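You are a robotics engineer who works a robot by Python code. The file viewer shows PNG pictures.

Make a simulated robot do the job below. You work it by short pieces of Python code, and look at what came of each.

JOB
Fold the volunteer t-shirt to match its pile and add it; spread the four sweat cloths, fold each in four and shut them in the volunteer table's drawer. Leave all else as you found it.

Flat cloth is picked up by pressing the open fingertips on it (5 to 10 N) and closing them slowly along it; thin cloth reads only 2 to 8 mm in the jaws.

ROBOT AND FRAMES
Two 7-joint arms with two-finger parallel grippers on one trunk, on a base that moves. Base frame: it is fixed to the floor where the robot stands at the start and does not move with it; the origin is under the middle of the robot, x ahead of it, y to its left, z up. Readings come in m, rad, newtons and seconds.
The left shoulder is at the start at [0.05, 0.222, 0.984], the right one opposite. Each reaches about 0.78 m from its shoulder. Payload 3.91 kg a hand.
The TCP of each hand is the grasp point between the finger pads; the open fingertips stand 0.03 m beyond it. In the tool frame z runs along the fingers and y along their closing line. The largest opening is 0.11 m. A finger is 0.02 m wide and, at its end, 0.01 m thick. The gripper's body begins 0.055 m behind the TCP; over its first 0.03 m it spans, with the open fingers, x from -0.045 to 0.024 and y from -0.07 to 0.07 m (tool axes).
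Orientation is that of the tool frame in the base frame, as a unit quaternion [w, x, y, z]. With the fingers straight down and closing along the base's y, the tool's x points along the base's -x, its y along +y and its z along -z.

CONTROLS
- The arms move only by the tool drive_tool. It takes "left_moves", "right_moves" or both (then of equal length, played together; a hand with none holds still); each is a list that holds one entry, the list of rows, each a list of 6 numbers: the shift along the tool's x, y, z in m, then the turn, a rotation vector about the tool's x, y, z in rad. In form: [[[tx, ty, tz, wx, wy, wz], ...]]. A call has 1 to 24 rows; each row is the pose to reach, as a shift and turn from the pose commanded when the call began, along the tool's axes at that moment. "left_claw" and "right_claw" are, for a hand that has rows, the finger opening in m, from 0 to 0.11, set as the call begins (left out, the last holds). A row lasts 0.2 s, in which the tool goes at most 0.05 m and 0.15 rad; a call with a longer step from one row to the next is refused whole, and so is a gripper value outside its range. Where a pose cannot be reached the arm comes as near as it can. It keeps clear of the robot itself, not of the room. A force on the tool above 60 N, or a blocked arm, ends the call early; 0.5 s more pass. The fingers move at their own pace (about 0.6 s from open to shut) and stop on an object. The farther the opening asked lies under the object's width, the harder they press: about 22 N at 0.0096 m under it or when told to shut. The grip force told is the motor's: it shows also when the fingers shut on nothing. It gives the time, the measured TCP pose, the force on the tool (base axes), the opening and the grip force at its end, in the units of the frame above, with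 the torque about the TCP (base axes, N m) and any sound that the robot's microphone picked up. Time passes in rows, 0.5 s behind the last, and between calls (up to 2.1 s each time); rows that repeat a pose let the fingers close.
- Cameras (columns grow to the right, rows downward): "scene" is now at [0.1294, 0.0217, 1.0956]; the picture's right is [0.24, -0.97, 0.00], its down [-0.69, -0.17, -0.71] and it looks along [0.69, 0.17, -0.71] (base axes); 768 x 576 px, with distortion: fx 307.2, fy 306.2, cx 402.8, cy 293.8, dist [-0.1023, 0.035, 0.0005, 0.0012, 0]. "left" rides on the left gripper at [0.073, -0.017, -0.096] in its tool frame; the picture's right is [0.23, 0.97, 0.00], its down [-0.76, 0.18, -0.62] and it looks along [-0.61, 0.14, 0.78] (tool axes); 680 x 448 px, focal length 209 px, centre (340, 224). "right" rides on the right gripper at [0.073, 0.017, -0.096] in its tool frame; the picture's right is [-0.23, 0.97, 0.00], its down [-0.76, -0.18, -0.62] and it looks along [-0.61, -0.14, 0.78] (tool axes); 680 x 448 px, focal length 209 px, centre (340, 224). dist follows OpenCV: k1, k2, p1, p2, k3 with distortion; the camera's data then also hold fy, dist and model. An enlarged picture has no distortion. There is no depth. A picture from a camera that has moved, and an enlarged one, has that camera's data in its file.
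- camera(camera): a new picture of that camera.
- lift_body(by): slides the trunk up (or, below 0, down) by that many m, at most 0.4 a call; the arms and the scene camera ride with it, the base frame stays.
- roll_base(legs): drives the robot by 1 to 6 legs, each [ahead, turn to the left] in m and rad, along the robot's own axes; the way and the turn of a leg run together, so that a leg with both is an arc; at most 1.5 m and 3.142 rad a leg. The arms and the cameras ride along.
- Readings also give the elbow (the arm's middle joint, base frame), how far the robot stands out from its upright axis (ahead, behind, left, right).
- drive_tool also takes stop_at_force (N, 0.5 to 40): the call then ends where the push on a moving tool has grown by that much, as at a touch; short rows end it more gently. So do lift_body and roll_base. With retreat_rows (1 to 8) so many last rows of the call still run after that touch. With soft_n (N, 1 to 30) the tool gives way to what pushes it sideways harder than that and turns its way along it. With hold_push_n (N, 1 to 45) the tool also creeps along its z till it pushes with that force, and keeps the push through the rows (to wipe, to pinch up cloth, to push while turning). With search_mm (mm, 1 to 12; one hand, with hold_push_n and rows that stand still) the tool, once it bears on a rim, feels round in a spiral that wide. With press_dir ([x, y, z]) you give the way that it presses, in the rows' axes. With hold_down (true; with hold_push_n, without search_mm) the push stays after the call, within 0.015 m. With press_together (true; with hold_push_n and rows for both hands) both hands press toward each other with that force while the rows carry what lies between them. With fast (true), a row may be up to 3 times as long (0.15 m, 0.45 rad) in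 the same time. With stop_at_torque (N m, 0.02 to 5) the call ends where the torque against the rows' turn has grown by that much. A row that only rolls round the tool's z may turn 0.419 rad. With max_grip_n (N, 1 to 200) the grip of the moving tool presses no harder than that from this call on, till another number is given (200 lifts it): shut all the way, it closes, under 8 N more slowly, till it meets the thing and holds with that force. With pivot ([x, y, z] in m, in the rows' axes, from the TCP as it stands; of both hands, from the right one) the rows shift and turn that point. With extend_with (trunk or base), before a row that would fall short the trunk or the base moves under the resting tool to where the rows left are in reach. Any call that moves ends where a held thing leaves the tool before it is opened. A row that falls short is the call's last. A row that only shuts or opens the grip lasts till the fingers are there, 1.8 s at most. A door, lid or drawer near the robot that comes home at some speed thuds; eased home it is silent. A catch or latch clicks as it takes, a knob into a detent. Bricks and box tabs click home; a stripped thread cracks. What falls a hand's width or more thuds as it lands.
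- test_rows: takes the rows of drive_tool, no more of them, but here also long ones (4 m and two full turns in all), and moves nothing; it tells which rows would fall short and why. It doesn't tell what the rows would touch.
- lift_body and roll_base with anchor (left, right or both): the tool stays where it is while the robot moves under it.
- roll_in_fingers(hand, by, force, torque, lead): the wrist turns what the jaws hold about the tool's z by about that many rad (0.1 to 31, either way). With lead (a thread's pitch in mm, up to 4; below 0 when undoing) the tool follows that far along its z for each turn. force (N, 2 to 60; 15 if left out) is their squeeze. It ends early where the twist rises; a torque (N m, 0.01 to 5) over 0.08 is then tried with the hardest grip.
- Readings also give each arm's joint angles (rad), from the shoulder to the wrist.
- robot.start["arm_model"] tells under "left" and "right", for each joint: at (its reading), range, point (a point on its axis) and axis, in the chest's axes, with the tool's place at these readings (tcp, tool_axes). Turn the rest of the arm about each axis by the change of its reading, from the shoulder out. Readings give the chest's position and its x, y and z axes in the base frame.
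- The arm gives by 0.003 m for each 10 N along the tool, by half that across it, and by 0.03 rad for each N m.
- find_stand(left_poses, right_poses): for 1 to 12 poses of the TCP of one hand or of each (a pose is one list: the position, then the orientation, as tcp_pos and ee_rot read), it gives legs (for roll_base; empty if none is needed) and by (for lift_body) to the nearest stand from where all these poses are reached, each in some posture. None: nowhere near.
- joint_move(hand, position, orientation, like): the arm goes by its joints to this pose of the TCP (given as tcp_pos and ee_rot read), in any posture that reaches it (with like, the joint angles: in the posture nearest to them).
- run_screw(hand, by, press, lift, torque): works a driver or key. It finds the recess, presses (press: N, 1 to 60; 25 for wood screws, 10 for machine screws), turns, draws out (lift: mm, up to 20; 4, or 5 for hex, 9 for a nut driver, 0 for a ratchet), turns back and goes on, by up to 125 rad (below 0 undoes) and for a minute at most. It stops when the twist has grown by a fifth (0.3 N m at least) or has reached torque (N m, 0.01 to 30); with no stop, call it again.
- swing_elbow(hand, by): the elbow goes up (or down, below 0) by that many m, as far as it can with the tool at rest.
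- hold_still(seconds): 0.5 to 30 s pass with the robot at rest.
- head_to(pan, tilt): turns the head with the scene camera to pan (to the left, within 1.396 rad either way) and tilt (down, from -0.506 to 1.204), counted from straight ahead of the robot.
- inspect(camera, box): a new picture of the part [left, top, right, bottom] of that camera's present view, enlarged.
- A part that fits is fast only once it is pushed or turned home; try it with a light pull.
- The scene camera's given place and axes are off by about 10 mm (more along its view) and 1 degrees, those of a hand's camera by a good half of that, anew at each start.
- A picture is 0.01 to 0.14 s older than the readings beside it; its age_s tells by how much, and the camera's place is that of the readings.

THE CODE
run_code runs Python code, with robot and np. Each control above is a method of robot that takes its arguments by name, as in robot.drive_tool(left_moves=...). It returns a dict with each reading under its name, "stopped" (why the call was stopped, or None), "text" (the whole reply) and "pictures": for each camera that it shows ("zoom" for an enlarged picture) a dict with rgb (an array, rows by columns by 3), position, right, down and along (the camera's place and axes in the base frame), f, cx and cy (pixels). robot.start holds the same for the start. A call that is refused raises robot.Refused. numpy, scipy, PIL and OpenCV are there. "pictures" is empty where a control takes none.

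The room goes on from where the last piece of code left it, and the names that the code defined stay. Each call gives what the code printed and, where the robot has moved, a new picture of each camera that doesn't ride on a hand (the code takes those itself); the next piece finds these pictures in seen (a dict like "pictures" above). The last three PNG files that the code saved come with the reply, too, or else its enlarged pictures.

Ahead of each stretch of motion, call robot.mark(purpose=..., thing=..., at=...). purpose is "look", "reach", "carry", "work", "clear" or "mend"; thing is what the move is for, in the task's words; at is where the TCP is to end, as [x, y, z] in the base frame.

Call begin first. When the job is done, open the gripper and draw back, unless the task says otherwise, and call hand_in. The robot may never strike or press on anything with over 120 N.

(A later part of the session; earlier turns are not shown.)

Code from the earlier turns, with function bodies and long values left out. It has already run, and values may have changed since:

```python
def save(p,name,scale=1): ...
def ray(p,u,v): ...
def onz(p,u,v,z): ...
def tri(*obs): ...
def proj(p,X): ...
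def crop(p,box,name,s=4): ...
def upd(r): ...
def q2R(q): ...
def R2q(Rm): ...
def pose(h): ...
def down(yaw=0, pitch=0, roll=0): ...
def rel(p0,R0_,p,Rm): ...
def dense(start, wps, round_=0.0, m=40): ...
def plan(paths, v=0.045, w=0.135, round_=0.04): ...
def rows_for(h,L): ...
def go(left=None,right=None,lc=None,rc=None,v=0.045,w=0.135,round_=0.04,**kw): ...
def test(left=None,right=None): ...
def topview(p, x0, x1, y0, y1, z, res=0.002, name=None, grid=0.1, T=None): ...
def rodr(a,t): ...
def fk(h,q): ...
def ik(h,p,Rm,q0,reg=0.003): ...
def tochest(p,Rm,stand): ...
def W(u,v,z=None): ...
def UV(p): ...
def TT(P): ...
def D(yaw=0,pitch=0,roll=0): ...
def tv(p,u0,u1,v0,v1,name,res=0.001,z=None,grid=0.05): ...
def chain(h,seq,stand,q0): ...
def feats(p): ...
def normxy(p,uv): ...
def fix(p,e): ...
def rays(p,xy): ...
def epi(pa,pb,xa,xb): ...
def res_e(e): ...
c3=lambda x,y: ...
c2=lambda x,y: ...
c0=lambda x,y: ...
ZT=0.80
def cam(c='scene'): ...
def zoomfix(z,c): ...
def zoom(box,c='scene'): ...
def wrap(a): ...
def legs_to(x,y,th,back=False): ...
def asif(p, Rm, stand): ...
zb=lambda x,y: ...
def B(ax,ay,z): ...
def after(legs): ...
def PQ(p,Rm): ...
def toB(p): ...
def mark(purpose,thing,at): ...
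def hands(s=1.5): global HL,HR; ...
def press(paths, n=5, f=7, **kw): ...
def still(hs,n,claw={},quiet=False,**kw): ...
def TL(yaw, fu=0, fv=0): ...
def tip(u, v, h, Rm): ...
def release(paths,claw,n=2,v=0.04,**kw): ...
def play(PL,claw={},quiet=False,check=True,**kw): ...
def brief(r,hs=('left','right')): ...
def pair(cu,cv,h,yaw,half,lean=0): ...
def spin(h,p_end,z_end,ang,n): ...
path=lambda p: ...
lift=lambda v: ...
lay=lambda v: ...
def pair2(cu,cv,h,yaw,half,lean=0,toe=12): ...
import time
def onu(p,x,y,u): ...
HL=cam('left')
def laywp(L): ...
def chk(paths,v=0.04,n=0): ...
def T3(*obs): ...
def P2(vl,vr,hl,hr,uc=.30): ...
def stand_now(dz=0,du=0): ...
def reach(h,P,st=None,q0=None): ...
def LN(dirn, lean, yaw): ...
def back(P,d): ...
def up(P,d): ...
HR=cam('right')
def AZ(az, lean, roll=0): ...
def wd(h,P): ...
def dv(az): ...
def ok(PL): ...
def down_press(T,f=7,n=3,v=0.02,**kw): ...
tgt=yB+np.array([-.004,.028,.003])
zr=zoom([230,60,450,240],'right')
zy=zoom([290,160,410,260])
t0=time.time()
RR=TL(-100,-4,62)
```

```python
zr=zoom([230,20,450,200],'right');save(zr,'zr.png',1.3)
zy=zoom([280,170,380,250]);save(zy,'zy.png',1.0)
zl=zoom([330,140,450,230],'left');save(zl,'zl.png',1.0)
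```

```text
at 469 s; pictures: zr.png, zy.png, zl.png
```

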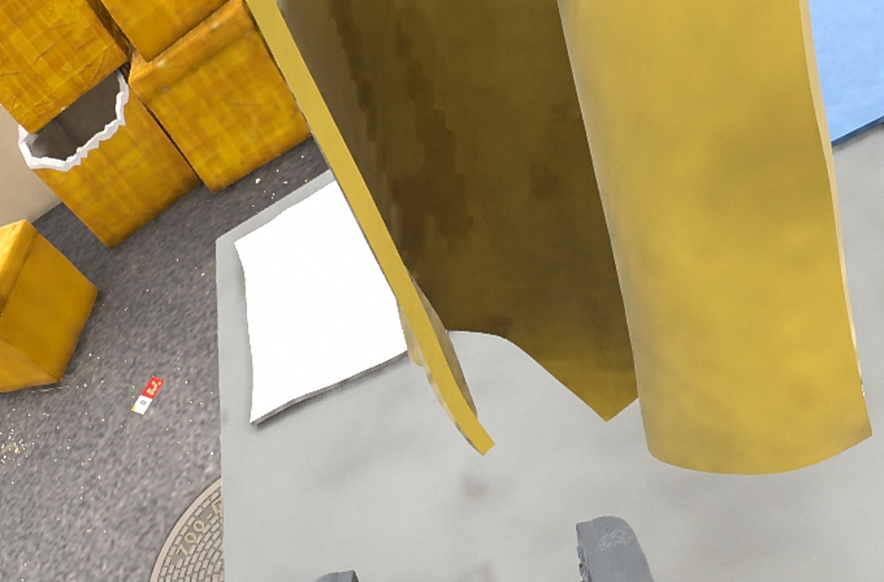

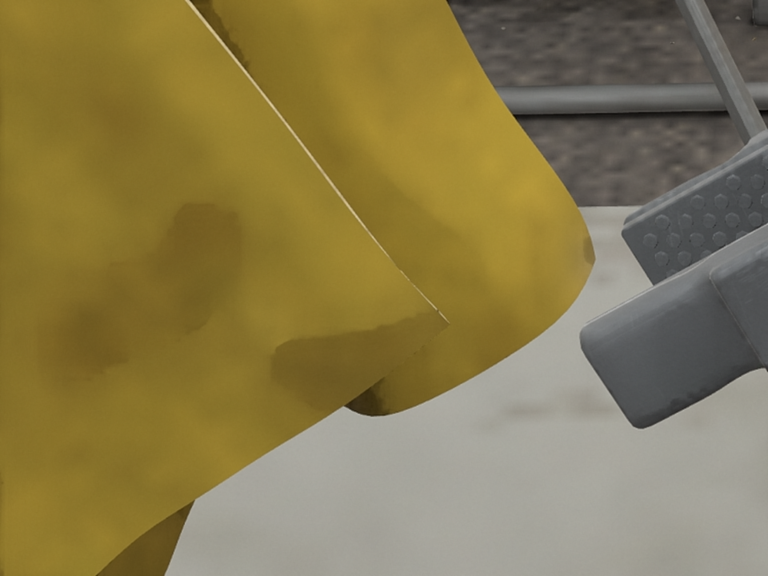

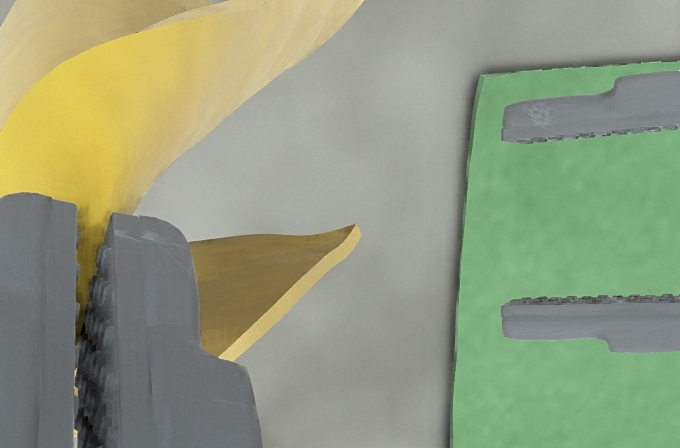

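```python
print('B',T3((zy,450,323),(zr,486/1.3,455/1.3)),T3((zy,450,323),(zl,361,236)),T3((zr,486/1.3,455/1.3),(zl,361,236)))
def edge3(pa,pxa,pb,poly):
    # point of picture a on the curve poly of picture b
    best=None
    for (x0,y0),(x1,y1) in zip(poly[:-1],poly[1:]):
        for s in np.linspace(0,1,30):
            x,e=tri((pa,*pxa),(pb,x0+(x1-x0)*s,y0+(y1-y0)*s))
            if best is None or e[0]<best[1]: best=(np.r_[UV(x),x[2]-ZT].round(4),e[0])
    return best
fe=np.array([(486,455),(440,385),(400,295),(340,175),(245,0)])/1.3
for px in[(400,268),(330,175),(250,72)]: print('free edge',edge3(zy,px,zr,fe))
lo=np.array([(650,455),(690,470),(760,473),(820,460),(872,435)])/1.3
for px in[(350,408),(400,413),(500,365),(570,305),(595,260)]: print('lobe',edge3(zy,px,zr,lo))
p,Rm=pose('right')
for s in(-1,1):
    X=p+Rm.apply([0,s*.023,.03]);print(UV(X).round(3),round(X[2]-ZT,3),proj(zy,X).round(0),(proj(zr,X)*1.3).round(0),proj(zl,X).round(0))
```

```text
B (array([ 0.2963, -0.6415,  0.247 ]), array([0.0008, 0.0008])) (array([ 0.286 , -0.6386,  0.2532]), array([0.0047, 0.0047])) (array([ 0.2885, -0.6363,  0.2416]), array([0.0065, 0.0065]))
free edge (array([ 0.2934, -0.634 ,  0.2624]), 1.8576871707102744e-05)
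free edge (array([ 0.2935, -0.6246,  0.2826]), 5.407257871543631e-05)
free edge (array([ 0.2928, -0.6148,  0.3037]), 2.9308856600277477e-05)
lobe (array([ 0.3367, -0.6101,  0.1916]), 0.008305726659763377)
lobe (array([ 0.3355, -0.6181,  0.1943]), 0.0033467249163674087)
lobe (array([ 0.3431, -0.6393,  0.2043]), 5.157929615837885e-06)
lobe (array([ 0.356 , -0.6542,  0.2124]), 0.0013862363144383145)
lobe (array([ 0.3534, -0.6621,  0.2258]), 0.0011026574957881971)
[ 0.261 -0.674] 0.263 [[590. 359.]] [[339. 585.]] [[498. 303.]]
[ 0.306 -0.676] 0.253 [[625. 267.]] [[547. 543.]] [[500. 152.]]
at 469 s; pictures: none, as the robot has not moved
```

```python
t0=time.time()
mark('reach','sweat cloth (yellow)',tip(.284,-.612,.247,RR)[0])
r=go(right=[tip(.284,-.612,.247,RR)],v=0.016)
zr=zoom([230,60,450,240],'right');save(zr,'zr.png',1.3)
zy=zoom([290,160,410,260]);save(zy,'zy.png',1.0)
print(time.time()-t0)
```

```text
t 470.0 stopped: None | base [-0.2058 -0.7291 -0.0118] chest z 1.2052
  right tip [ 0.2839 -0.6113] h 0.2468 F [-1.1, -1.0, -0.4] open 0.046 grip 0.1 q [1.42, 0.34, -1.53, 1.34, -0.82, 0.76, -0.82]
5.712388753890991
at 471 s; pictures: scene, zr.png, zy.png
```

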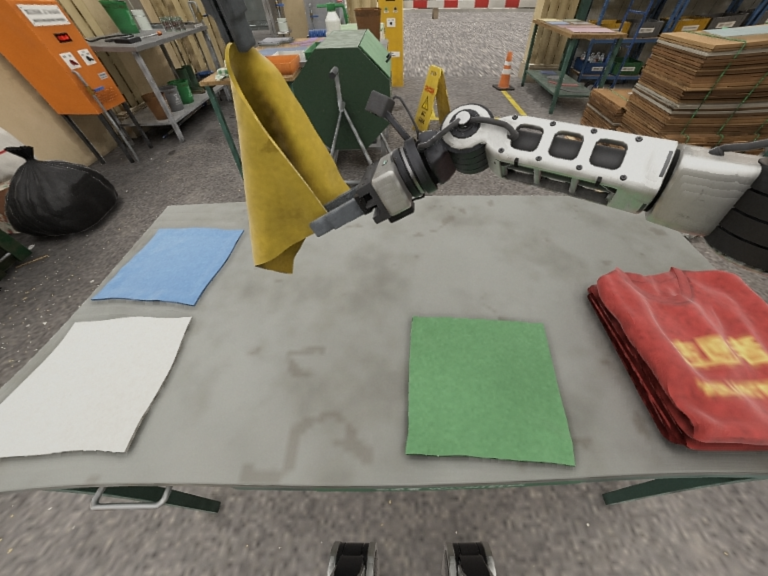

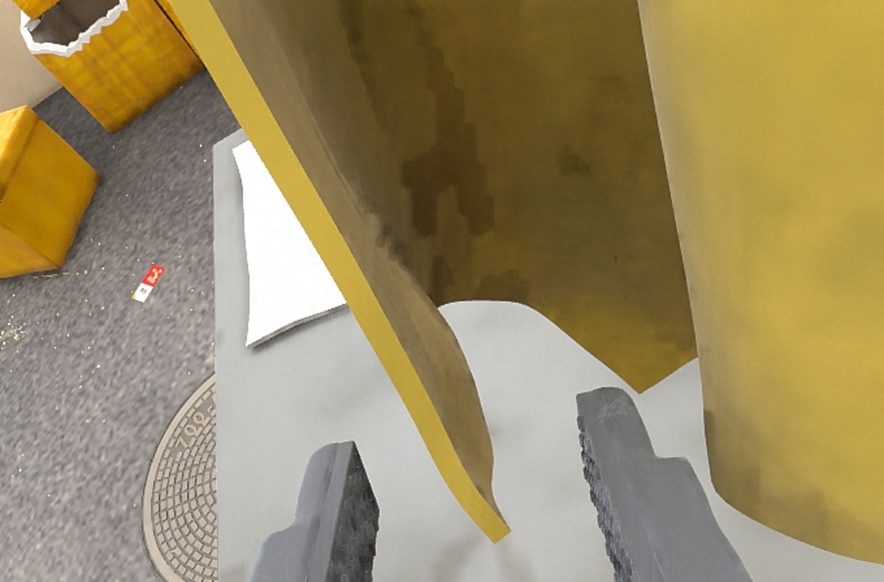

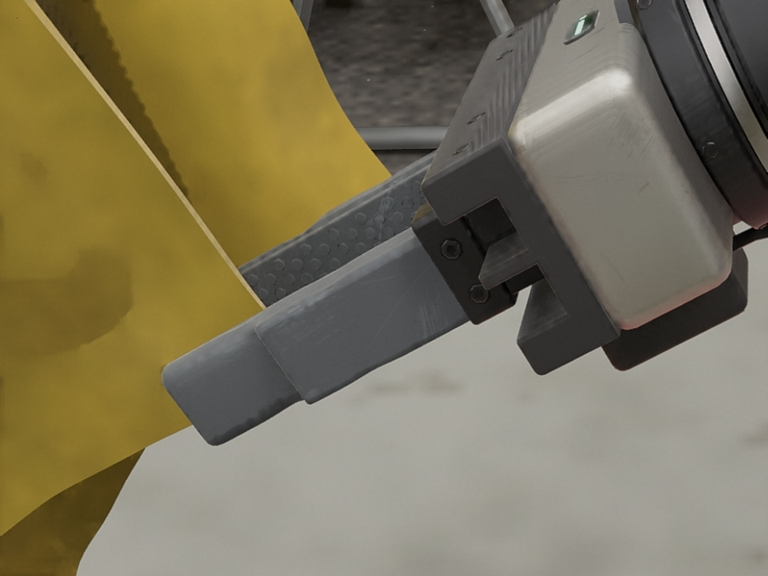

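```python
t0=time.time()
r=still(['right'],3,{'right':0.0})
pl=[tip(.335,-.485,.385,TL(-145,18)),tip(.335,-.425,.315,TL(-90,20,-4))]
pr=[tip(.31,-.635,.275,TL(-95,8,40)),tip(.335,-.643,.302,TL(-90,22,15))]
s=chk({'left':pl,'right':pr});print(s)
if r['right_opening']>0.0015 and s.startswith('ok'):
    mark('work','sweat cloth (yellow)',pr[-1][0])
    r=go(pl,pr,v=0.03,w=0.135)
    hands(1)
    zy=zoom([120,90,400,330]);save(zy,'zy.png',1.2)
print(time.time()-t0)
```

```text
t 476.1 stopped: None | base [-0.2057 -0.7292 -0.0118] chest z 1.2052
  right tip [ 0.284  -0.6119] h 0.2468 F [-1.2, -1.2, -0.2] open 0.0039 grip 7.4 q [1.42, 0.34, -1.53, 1.34, -0.82, 0.76, -0.82]
ok 15
t 479.6 stopped: None | base [-0.2057 -0.7292 -0.0118] chest z 1.2054
  left tip [ 0.3354 -0.4248] h 0.3149 F [1.1, -0.9, 4.4] open 0.0027 grip 22.3 q [1.76, 1.01, -1.46, 1.57, 1.54, -1.51, -0.99]
  right tip [ 0.3348 -0.6432] h 0.3027 F [0.2, 2.3, -1.5] open 0.0039 grip 7.0 q [2.04, 0.02, -1.93, 1.28, -1.28, 1.02, -0.37]
25.55009174346924
at 482 s; pictures: scene, h.png, zy.png
```

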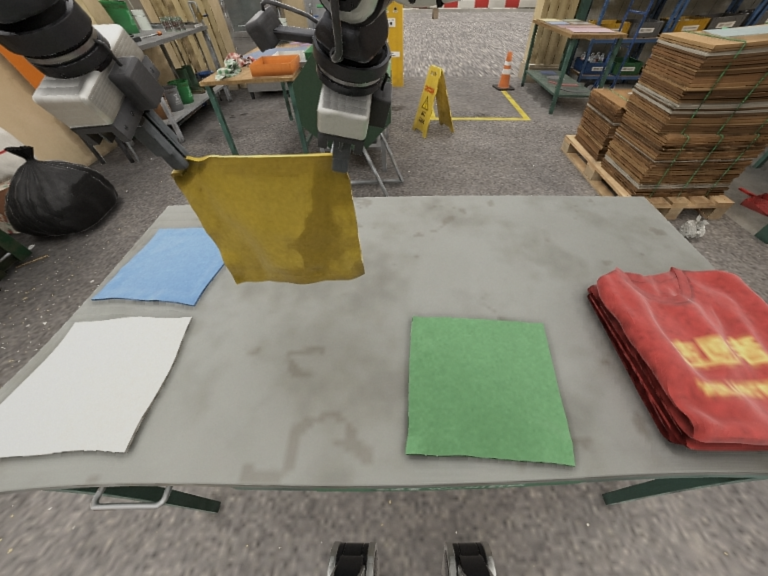

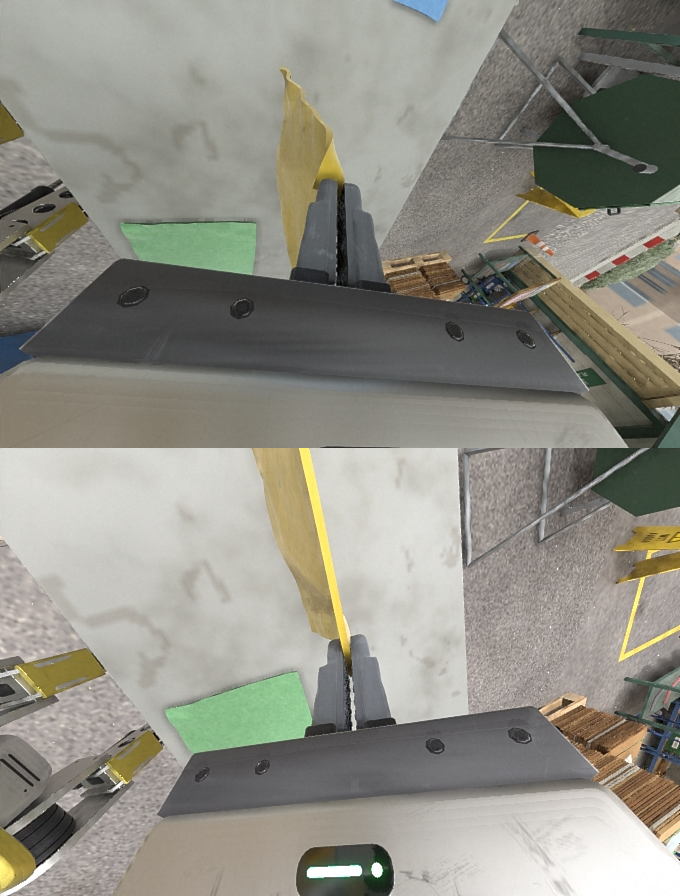

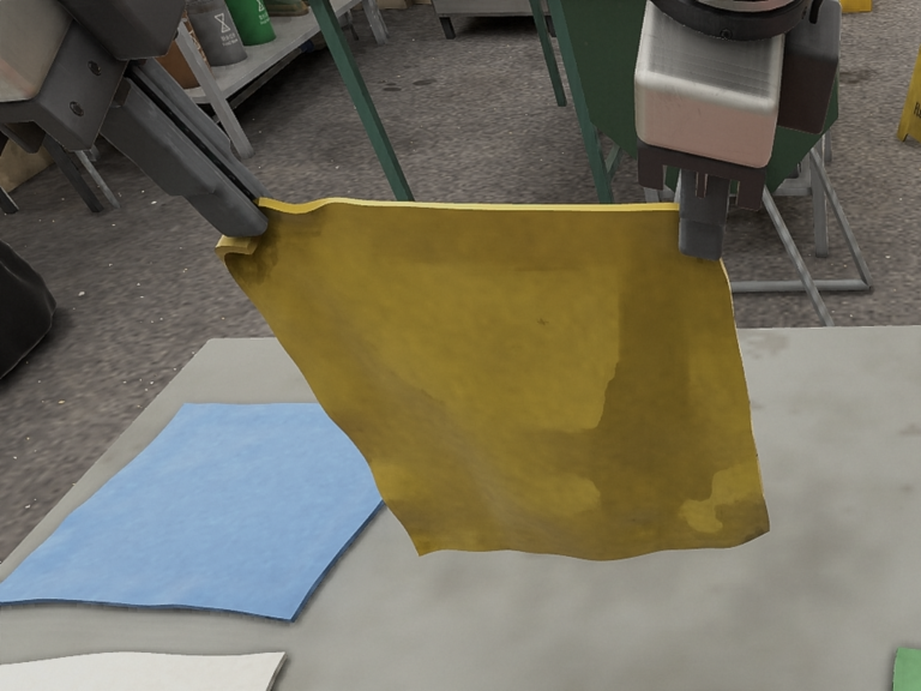

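```python
t0=time.time()
Lw=[(.35,.258,20),(.315,.225,20),(.19,.115,18),(.105,.042,16),(.072,.013,15)]
pl=[tip(u-.006*k/4,-.426,h+.009*(1-k/4),TL(-90,l,-4)) for k,(u,h,l) in enumerate(Lw)]
pr=[tip(u+.004*k/4,-.643,h-.003*(1-k/4),TL(-90,l+2,15-2*k)) for k,(u,h,l) in enumerate(Lw)]
mark('work','sweat cloth (yellow)',pl[-1][0])
r=go(pl,pr,v=0.03,round_=0.02)
G=dict(NL=np.array([.045,-.73]),NR=np.array([.02,-.98]),FR=np.array([.277,-1.005]),FL=np.array([.30,-.747]))
def unit(x): return x/np.linalg.norm(x)
def fold_pts(C,ins=.022,d=.020):
    a=unit((C['FL']-C['NL'])+(C['FR']-C['NR']));b=unit(C['FL']-C['FR'])
    return C['FL']-a*d-b*ins,C['FR']-a*d+b*ins,np.degrees(np.arctan2(a[1],a[0]))
cl,cr,az=fold_pts(G);print(cl,cr,az)
RLg=TL(-90+az,0,-5);RRg=TL(-90+az,0,5)
pl=[tip(.058,-.42,.035,TL(-90,12,-4)),tip(.06,-.42,.065,TL(-90,8,-4)),tip(cl[0]-.02,cl[1]+.03,.065,RLg),tip(*cl,.03,RLg)]
pr=[tip(.068,-.648,.035,TL(-90,13,7)),tip(.07,-.65,.065,TL(-90,9,6)),tip(cr[0]-.02,cr[1]+.03,.065,RRg),tip(*cr,.03,RRg)]
s=chk({'left':pl,'right':pr},n=2);print(s)
if s.startswith('ok'):
    mark('reach','sweat cloth (green)',pl[-1][0])
    r=release({'left':pl,'right':pr},0.03,n=2,v=0.04)
    hands(1.3)
    p=cam('scene');tv(p,-0.05,0.45,-1.1,-0.25,'t.png')
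print(time.time()-t0)
```

```text
t 486.3 stopped: None | base [-0.2058 -0.7292 -0.0118] chest z 1.2042
  left tip [ 0.0658 -0.4255] h 0.0124 F [1.9, 0.0, 3.1] open 0.0027 grip 22.0 q [1.08, 1.54, -1.92, 2.35, 0.64, -0.84, -0.4]
  right tip [ 0.075  -0.6404] h 0.0135 F [1.6, 1.3, 1.1] open 0.0039 grip 7.2 q [1.46, -0.17, -2.14, 1.87, -2.21, 1.15, 0.72]
[ 0.2781 -0.7673] [ 0.259  -0.9815] -4.689544377346076
ok 14
t 489.9 stopped: None | base [-0.2058 -0.7291 -0.0118] chest z 1.2053
  left tip [ 0.2789 -0.767 ] h 0.0309 F [-1.2, -0.5, 1.4] open 0.03 grip 0.1 q [1.28, 0.08, -1.66, 1.11, 1.39, -1.28, -0.57]
  right tip [ 0.2583 -0.9823] h 0.0320 F [0.3, 0.7, -0.8] open 0.0296 grip 0.0 q [1.62, 0.76, -2.18, 1.54, -1.44, 0.94, -0.79]
18.90000057220459
at 490 s; pictures: scene, h.png, t.png
```

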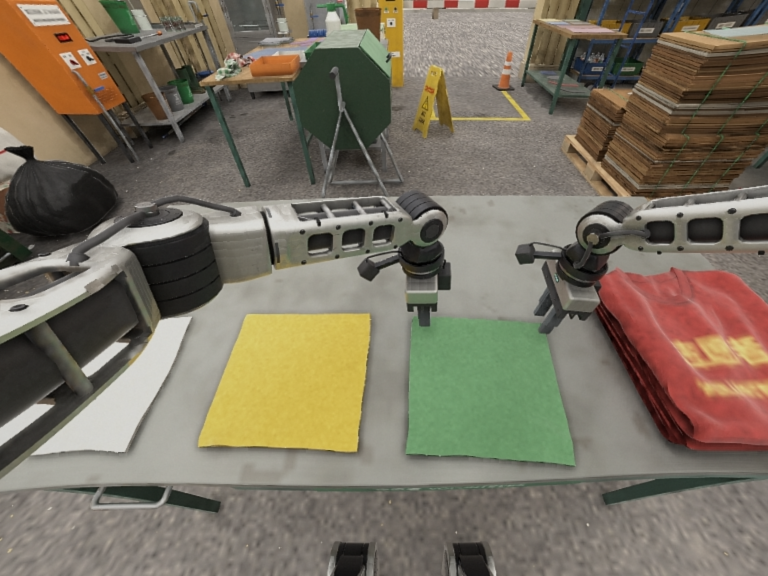

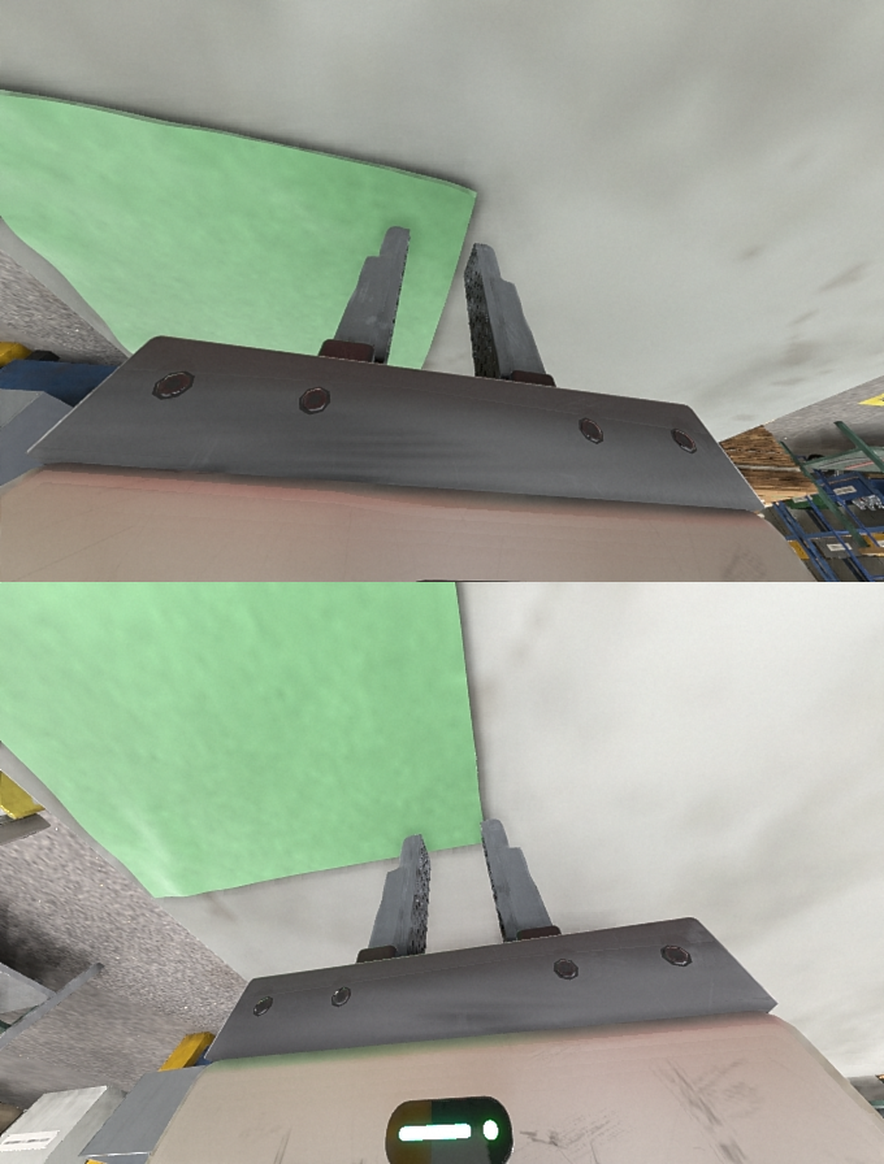

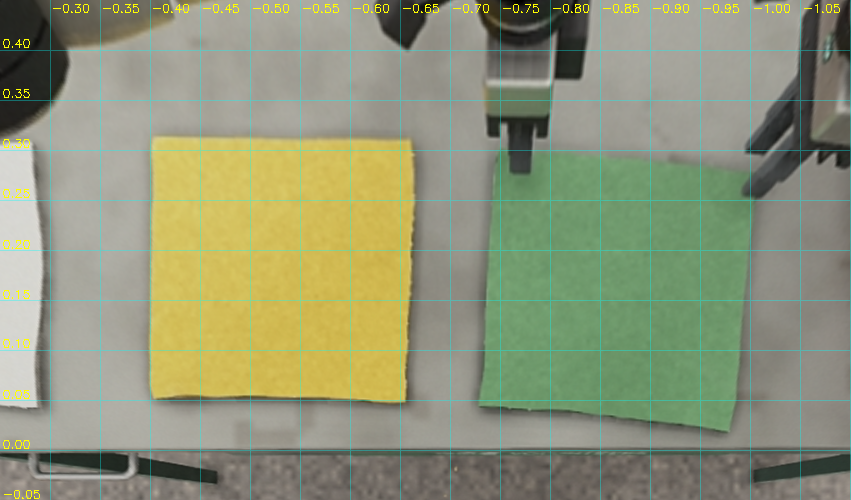

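```python
fl=UV(onz(HL,475/1.3,193/1.3,ZT+.005));fr=UV(onz(HR,483/1.3,(843-582.4)/1.3,ZT+.005));print(fl,fr)
p=cam('scene')
print([UV(onz(p,*x,ZT+.005)).round(4) for x in[(412,317),(543,322),(407,454),(574,464)]])
G['FL']=(fl+np.array([.298,-.747]))/2;G['FR']=(fr+np.array([.275,-1.003]))/2
cl,cr,az=fold_pts(G,.022,.024);print(cl,cr,az)
t0=time.time()
def pinch(T,f=6,h0=.0055):
    r=go(**{h:[tip(c[0],c[1],h0,Rm)] for h,(c,Rm) in T.items()},v=0.018)
    hs=tuple(T)
    r=still(hs,2,hold_push_n=f,quiet=True)
    r=still(hs,2,{h:0.0 for h in hs},hold_push_n=f)
    return r
r=pinch({'left':(cl,RLg),'right':(cr,RRg)})
hands(1.3)
p=cam('scene');tv(p,-0.05,0.45,-1.1,-0.25,'t.png')
print(time.time()-t0)
```

```text
[ 0.2929 -0.743 ] [ 0.2781 -1.0077]
[array([ 0.2952, -0.7464]), array([ 0.2763, -1.005 ]), array([ 0.0425, -0.7308]), array([ 0.0198, -0.9752])]
[ 0.2699 -0.765 ] [ 0.2542 -0.9815] -4.549208809398881
t 490.8 stopped: None | base [-0.2058 -0.7292 -0.0118] chest z 1.2053
  left tip [ 0.271  -0.7643] h 0.0053 F [0.8, 1.3, 3.7] open 0.03 grip 0.2 q [1.23, 0.08, -1.67, 1.11, 1.36, -1.23, -0.58]
  right tip [ 0.2542 -0.9808] h 0.0059 F [0.5, -0.4, 1.4] open 0.0296 grip 0.0 q [1.56, 0.74, -2.18, 1.51, -1.46, 0.9, -0.78]
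t 497.0 stopped: None | base [-0.2058 -0.7292 -0.0118] chest z 1.2053
  left tip [ 0.2702 -0.7651] h 0.0048 F [0.6, 0.5, 5.6] open 0.0012 grip 1.0 q [1.23, 0.08, -1.67, 1.11, 1.36, -1.23, -0.58]
  right tip [ 0.2548 -0.9803] h 0.0047 F [0.0, -0.3, 5.6] open 0.0086 grip 16.2 q [1.56, 0.74, -2.18, 1.5, -1.46, 0.9, -0.78]
23.54909372329712
at 497 s; pictures: scene, h.png, t.png
```

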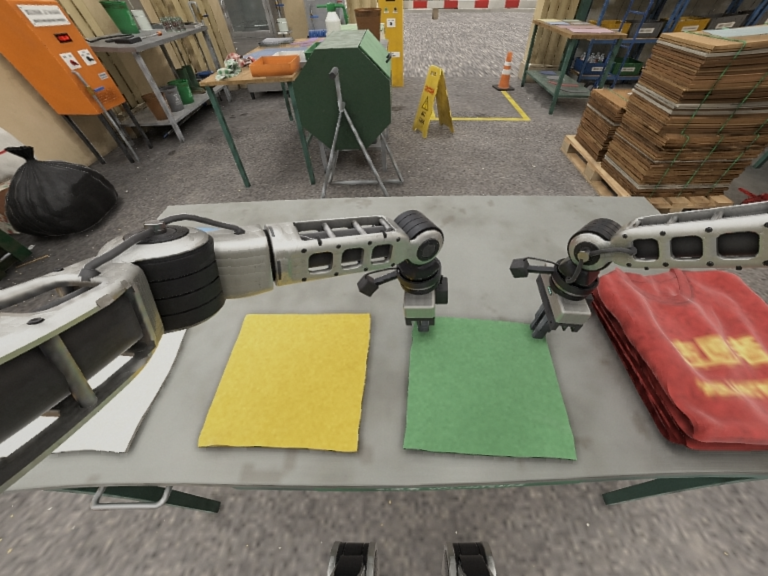

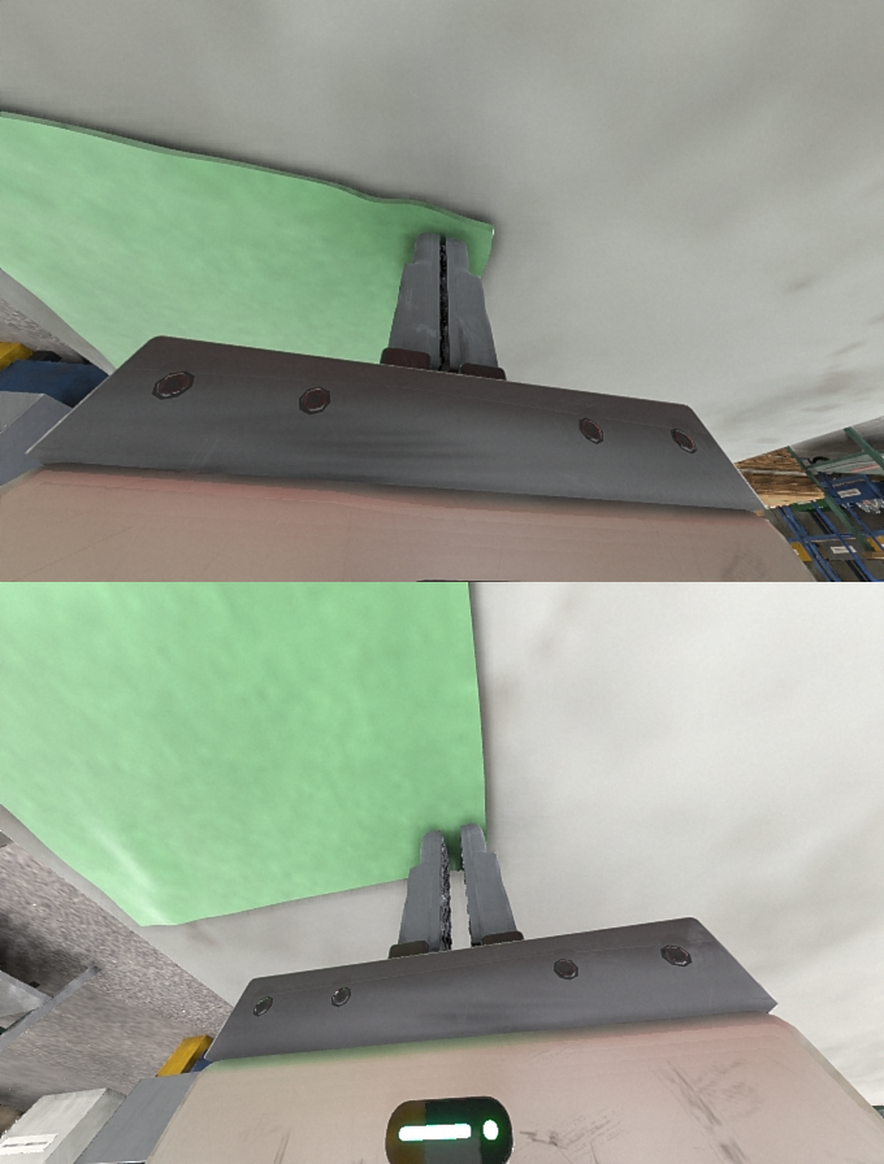

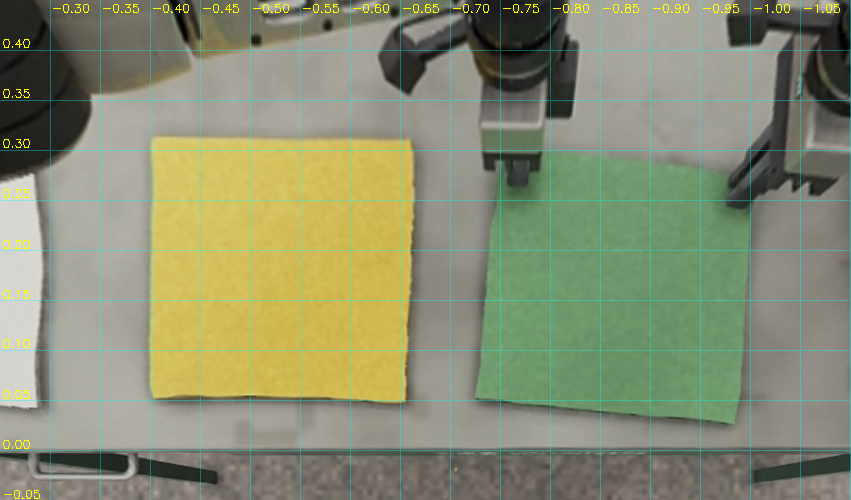

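```python
zl=zoom([280,130,410,230],'left');save(zl,'zl.png',1.3)
zr=zoom([280,140,410,240],'right');save(zr,'zr.png',1.3)
z=zoom([400,295,560,350]);save(z,'z.png',1.5)
print(r['text'])
```

```text
clock: 497.0
left_tcp_pos: [0.8644, -0.3219, 0.8347]
left_ee_rot: [0.036, 0.647, 0.761, -0.027]
left_ft_force: [0.6, 0.5, 5.6]
left_mean force: [0.72, 0.49, 5.84]
left_torque: [-0.02, -0.05, -0.09]
left_opening: 0.0012
left_gripper_force: 1.0
left_joint angles: [1.225, 0.08, -1.667, 1.107, 1.358, -1.232, -0.576]
left_elbow: [0.663, -0.11, 1.102]
right_tcp_pos: [0.9021, -0.5396, 0.8346]
right_ee_rot: [-0.033, 0.649, 0.76, 0.025]
right_ft_force: [0.0, -0.3, 5.6]
right_mean force: [0.05, -0.43, 5.72]
right_torque: [-0.09, -0.22, 0.17]
right_opening: 0.0086
right_gripper_force: 16.2
right_joint angles: [1.555, 0.735, -2.182, 1.504, -1.461, 0.895, -0.782]
right_elbow: [0.761, -0.741, 1.19]
left joints allow a turn about the tool's z of: [2.443, -3.665]
right joints allow a turn about the tool's z of: [3.84, -2.094]
trunk travel left (down, up): [-0.447, 0.035]
robot x, y, heading: [0.3943, -0.4037, 0.23]
stands out: [0.54, 0.29, 0.29, 0.48]
chest position: [0.3928, -0.4059, 1.2053]
chest axes: [[0.9738, 0.2275, 0.0006], [-0.2275, 0.9738, -0.0002], [-0.0006, 0.0, 1.0]]
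head pan, tilt: [-0.002, 0.85]
stops so far: 2
at 497 s; pictures: zl.png, zr.png, z.png
```

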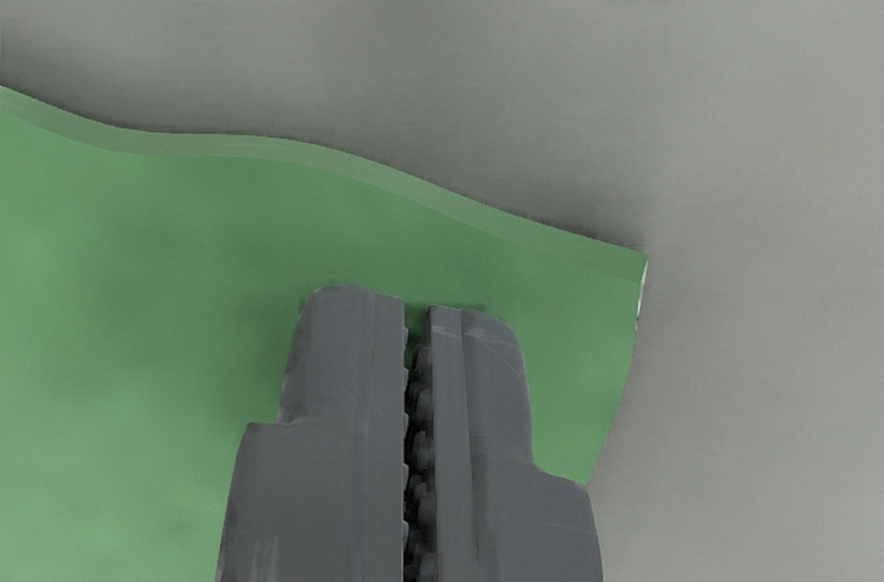

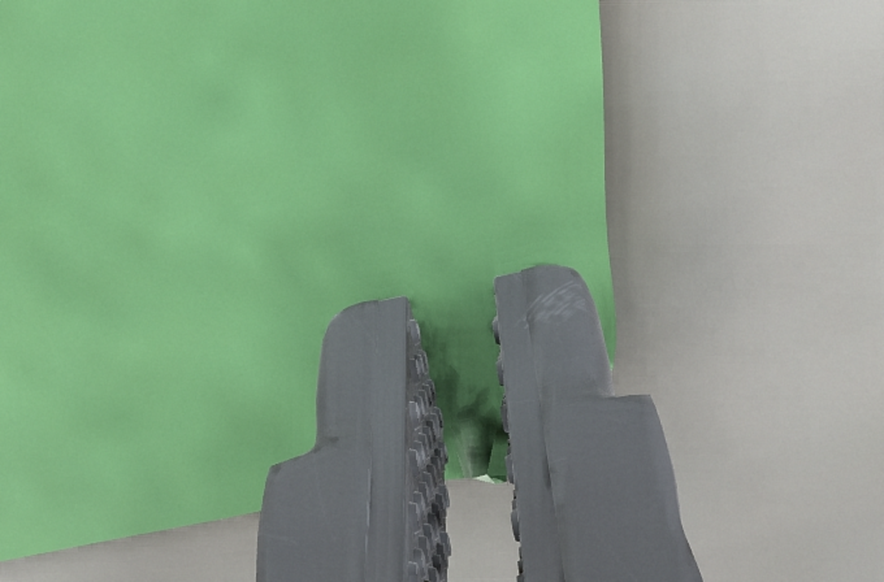

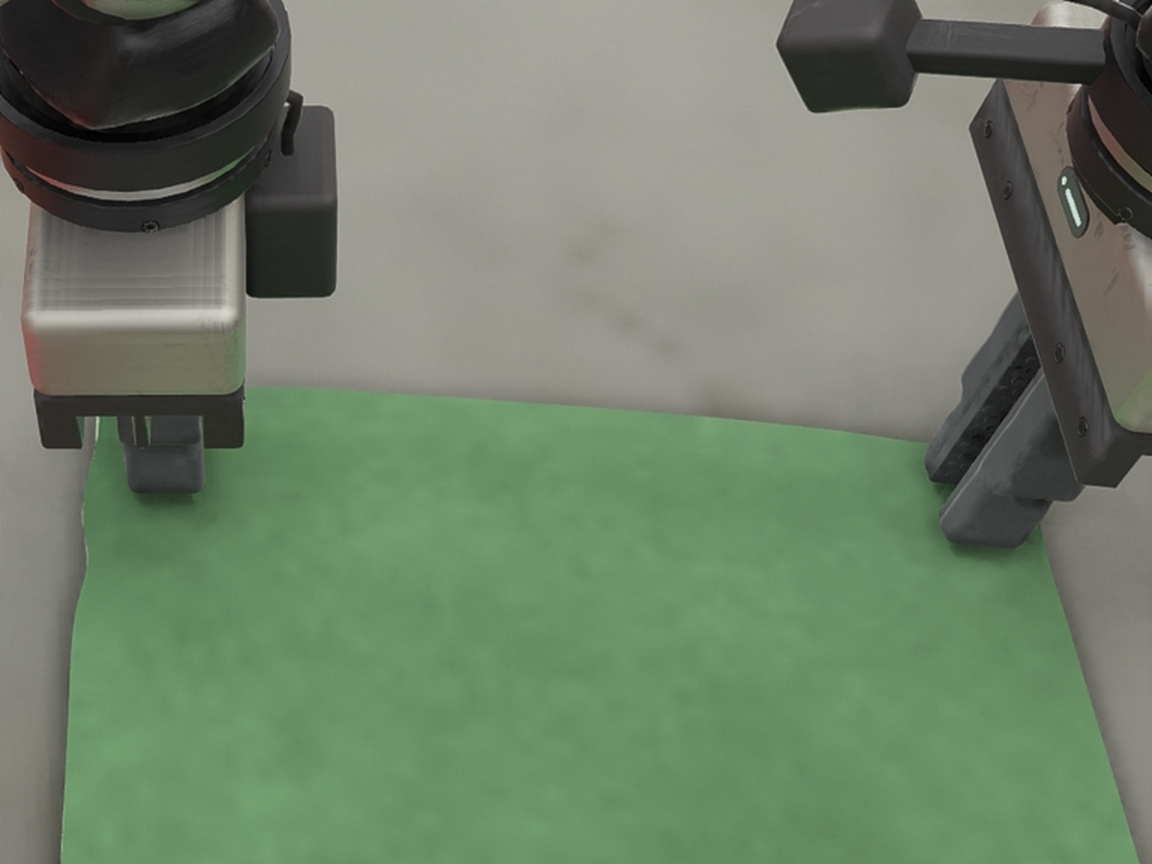

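```python
t0=time.time()
mark('mend','sweat cloth (green)',tip(*cl,.02,RLg)[0])
a=dv(az)
r=go([tip(*cl,.016,RLg)],[tip(*cr,.016,RRg)],v=0.012)
r=go([tip(*(cl-a*.008),.018,TL(-90+az,0,-1))],[tip(*(cr-a*.008),.018,TL(-90+az,0,1))],lc=0.055,rc=0.055,v=0.006)
hands(1.3)
p=cam('scene');tv(p,-0.05,0.45,-1.1,-0.25,'t.png')
print(time.time()-t0)
```

```text
t 497.8 stopped: stopped in row 1 (left hand): the held thing left the tool; the commanded pose is now the measured one | base [-0.2057 -0.7292 -0.0118] chest z 1.2052
  left tip [ 0.2702 -0.7646] h 0.0139 F [1.6, 0.6, -0.2] open 0.0008 grip 0.0 q [1.24, 0.09, -1.66, 1.13, 1.36, -1.25, -0.56]
  right tip [ 0.2538 -0.9818] h 0.0129 F [0.1, 1.6, -2.3] open 0.0086 grip 15.2 q [1.57, 0.76, -2.17, 1.53, -1.46, 0.91, -0.8]
  # stopped in row 1 (left hand): the held thing left the tool; the commanded pose is now the measured one
t 498.7 stopped: None | base [-0.2058 -0.7291 -0.0118] chest z 1.2006
  left tip [ 0.2617 -0.7641] h 0.0189 F [1.1, -0.2, 1.4] open 0.0554 grip 0.0 q [1.27, 0.06, -1.68, 1.16, 1.35, -1.32, -0.5]
  right tip [ 0.2464 -0.9807] h 0.0189 F [0.3, 1.1, -1.0] open 0.0546 grip 0.1 q [1.62, 0.74, -2.2, 1.59, -1.53, 0.96, -0.67]
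6.563141345977783
at 499 s; pictures: scene, h.png, t.png
```

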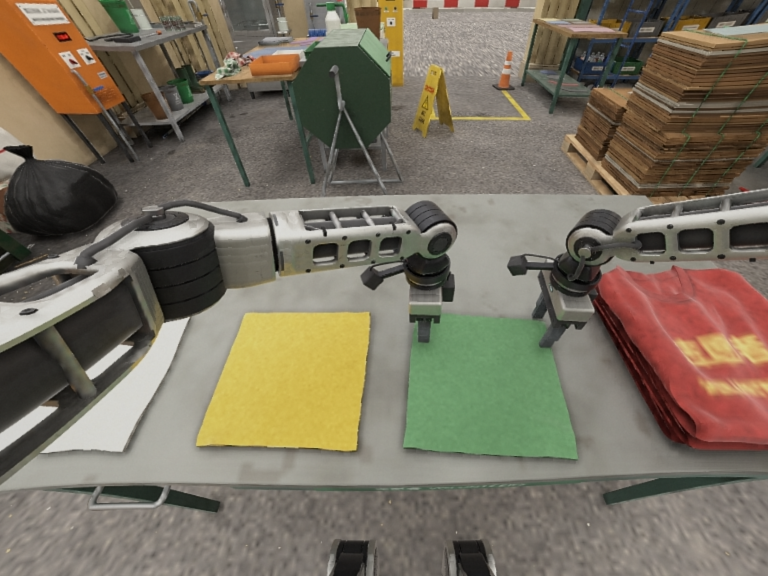

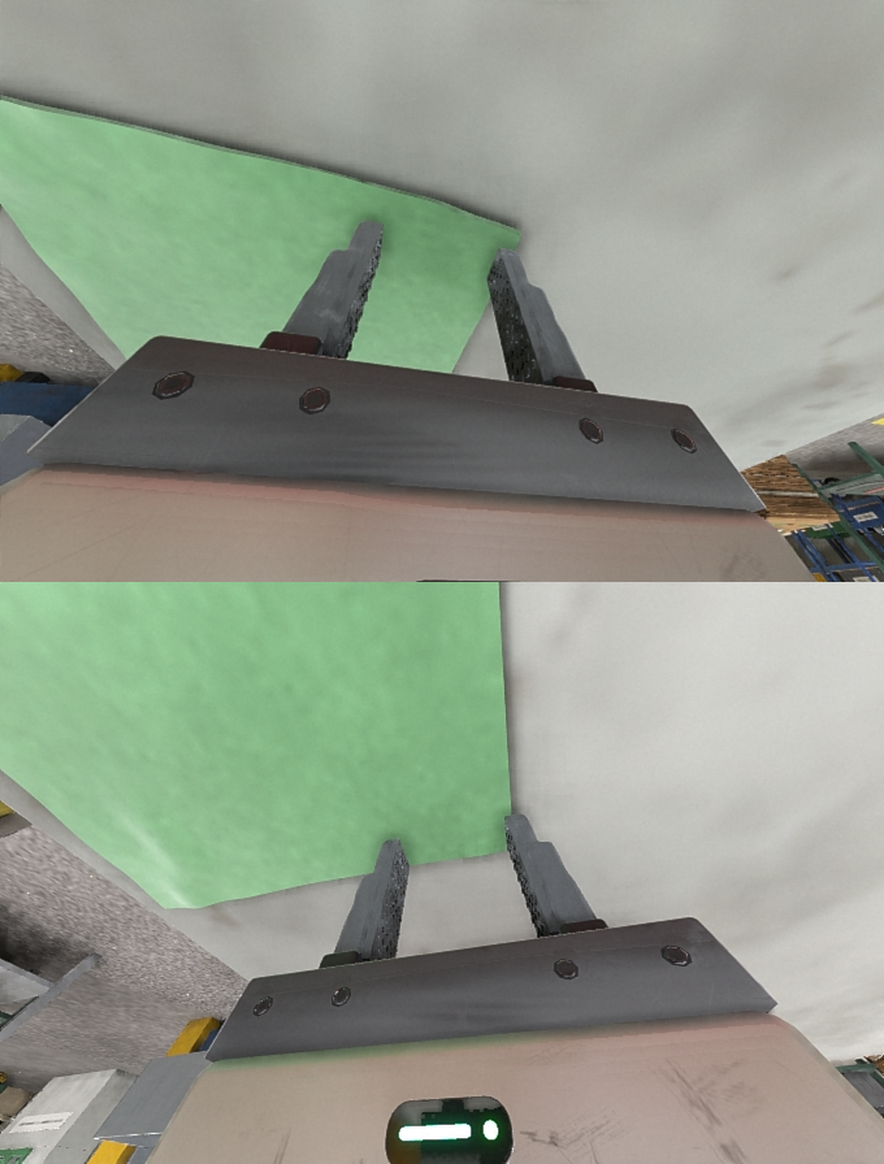

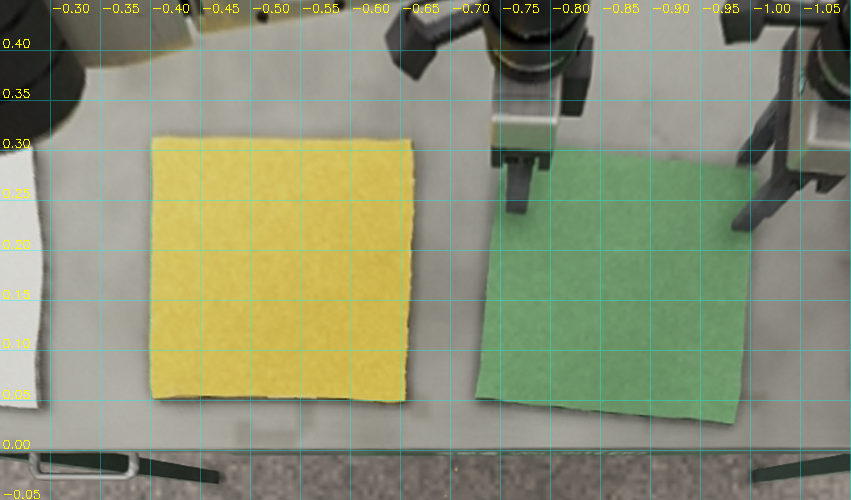

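```python
fl=UV(onz(HL,520/1.3,240/1.3,ZT+.005));fr=UV(onz(HR,511/1.3,(850-582.4)/1.3,ZT+.005));print(fl,fr)
G['FL']=fl+np.array([.002,-.002]);G['FR']=fr+np.array([-.001,.002]);G['NL']=np.array([.052,-.726]);G['NR']=np.array([.028,-.984])
cl,cr,az=fold_pts(G,.020,.038);print(cl,cr,az)
t0=time.time()
RLg=TL(-90+az,0,-1);RRg=TL(-90+az,0,1)
mark('reach','sweat cloth (green)',tip(*cl,.005,RLg)[0])
r=pinch({'left':(cl,RLg),'right':(cr,RRg)},f=8,h0=.0045)
hands(1.3)
p=cam('scene');tv(p,-0.05,0.45,-1.1,-0.25,'t.png')
print(time.time()-t0)
```

```text
[ 0.3052 -0.7573] [ 0.2814 -1.0107]
[ 0.2674 -0.7749] [ 0.2448 -0.9845] -6.524683474222245
t 499.7 stopped: None | base [-0.2058 -0.7291 -0.0118] chest z 1.2007
  left tip [ 0.2672 -0.7746] h 0.0043 F [-0.4, 1.1, 4.6] open 0.0554 grip 0.0 q [1.24, 0.0, -1.68, 1.04, 1.34, -1.3, -0.58]
  right tip [ 0.2447 -0.9844] h 0.0046 F [0.1, 2.5, 4.1] open 0.0546 grip 0.1 q [1.58, 0.74, -2.2, 1.56, -1.53, 0.94, -0.67]
t 506.2 stopped: None | base [-0.2057 -0.7292 -0.0118] chest z 1.2006
  left tip [ 0.2675 -0.7753] h 0.0038 F [0.2, 2.0, 7.6] open 0.0086 grip 2.7 q [1.24, 0.0, -1.68, 1.04, 1.34, -1.3, -0.58]
  right tip [ 0.2449 -0.9846] h 0.0075 F [0.7, -0.6, 9.4] open 0.0082 grip 18.8 q [1.58, 0.74, -2.19, 1.56, -1.53, 0.94, -0.68]
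23.46105670928955
at 506 s; pictures: scene, h.png, t.png
```

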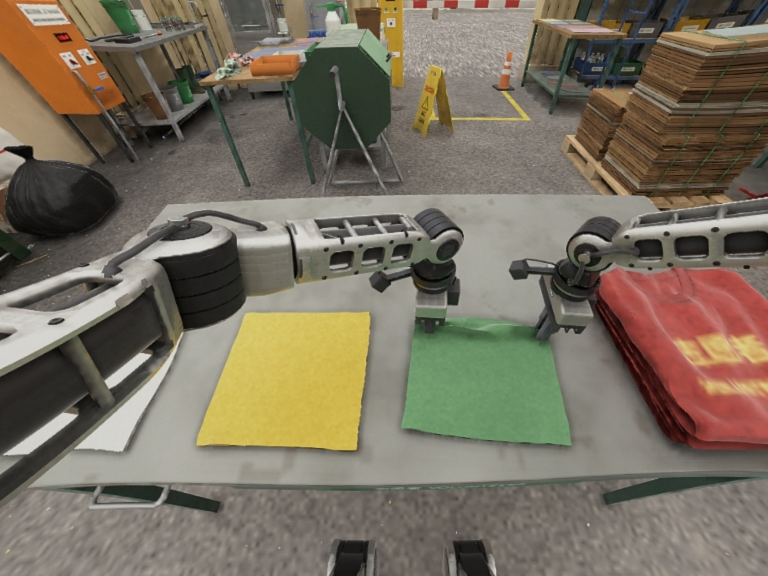

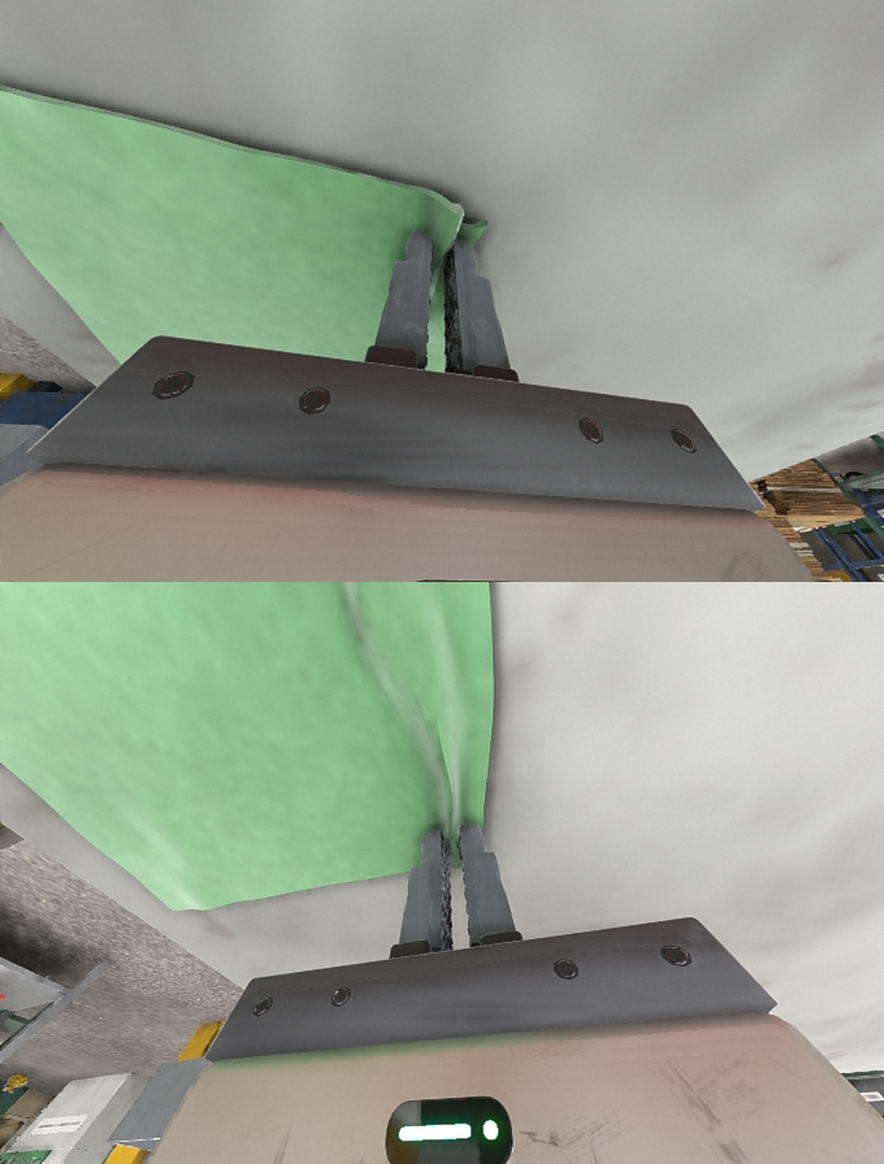

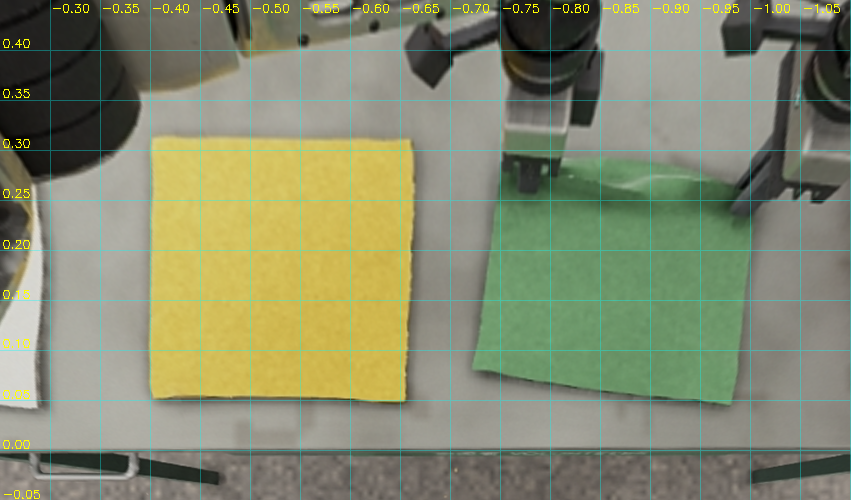

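```python
t0=time.time()
def foldpath(p0,end,az,leanend=22,fv=0,H=None):
    p0=np.array(p0);end=np.array(end);L=np.linalg.norm(end-p0);H=H or L/2*0.92
    out=[]
    for s,hh in((.06,.3),(.25,.68),(.5,1),(.78,.62),(1,0)):
        q=p0+(end-p0)*s;h=.006+hh*H+.008*s
        out.append(tip(q[0],q[1],h,LN(az,leanend*s,-90+az) if fv==0 else TL(-90+az,leanend*s,fv)))
    return out
def tipuv(h):
    p,Rm=pose(h);return UV(p+Rm.apply([0,0,.03]))
pl=foldpath(tipuv('left'),(.150,-.755),-8);pr=foldpath(tipuv('right'),(.112,-.966),-8)
mark('work','sweat cloth (green)',pl[-1][0])
r=go(pl,pr,v=0.02,round_=0.02)
hands(1.3)
p=cam('scene');tv(p,-0.05,0.45,-1.1,-0.25,'t.png')
print(time.time()-t0)
```

```text
t 508.6 stopped: None | base [-0.2057 -0.7292 -0.0118] chest z 1.2005
  left tip [ 0.1498 -0.7557] h 0.0122 F [1.5, 0.5, 4.7] open 0.0055 grip 20.3 q [1.24, 0.2, -1.92, 1.9, 0.73, -1.38, 0.21]
  right tip [ 0.1122 -0.9651] h 0.0111 F [3.2, 1.3, 5.3] open 0.0062 grip 14.7 q [1.35, 1.04, -2.19, 2.34, -2.7, 1.18, 0.24]
10.59321117401123
at 509 s; pictures: scene, h.png, t.png
```

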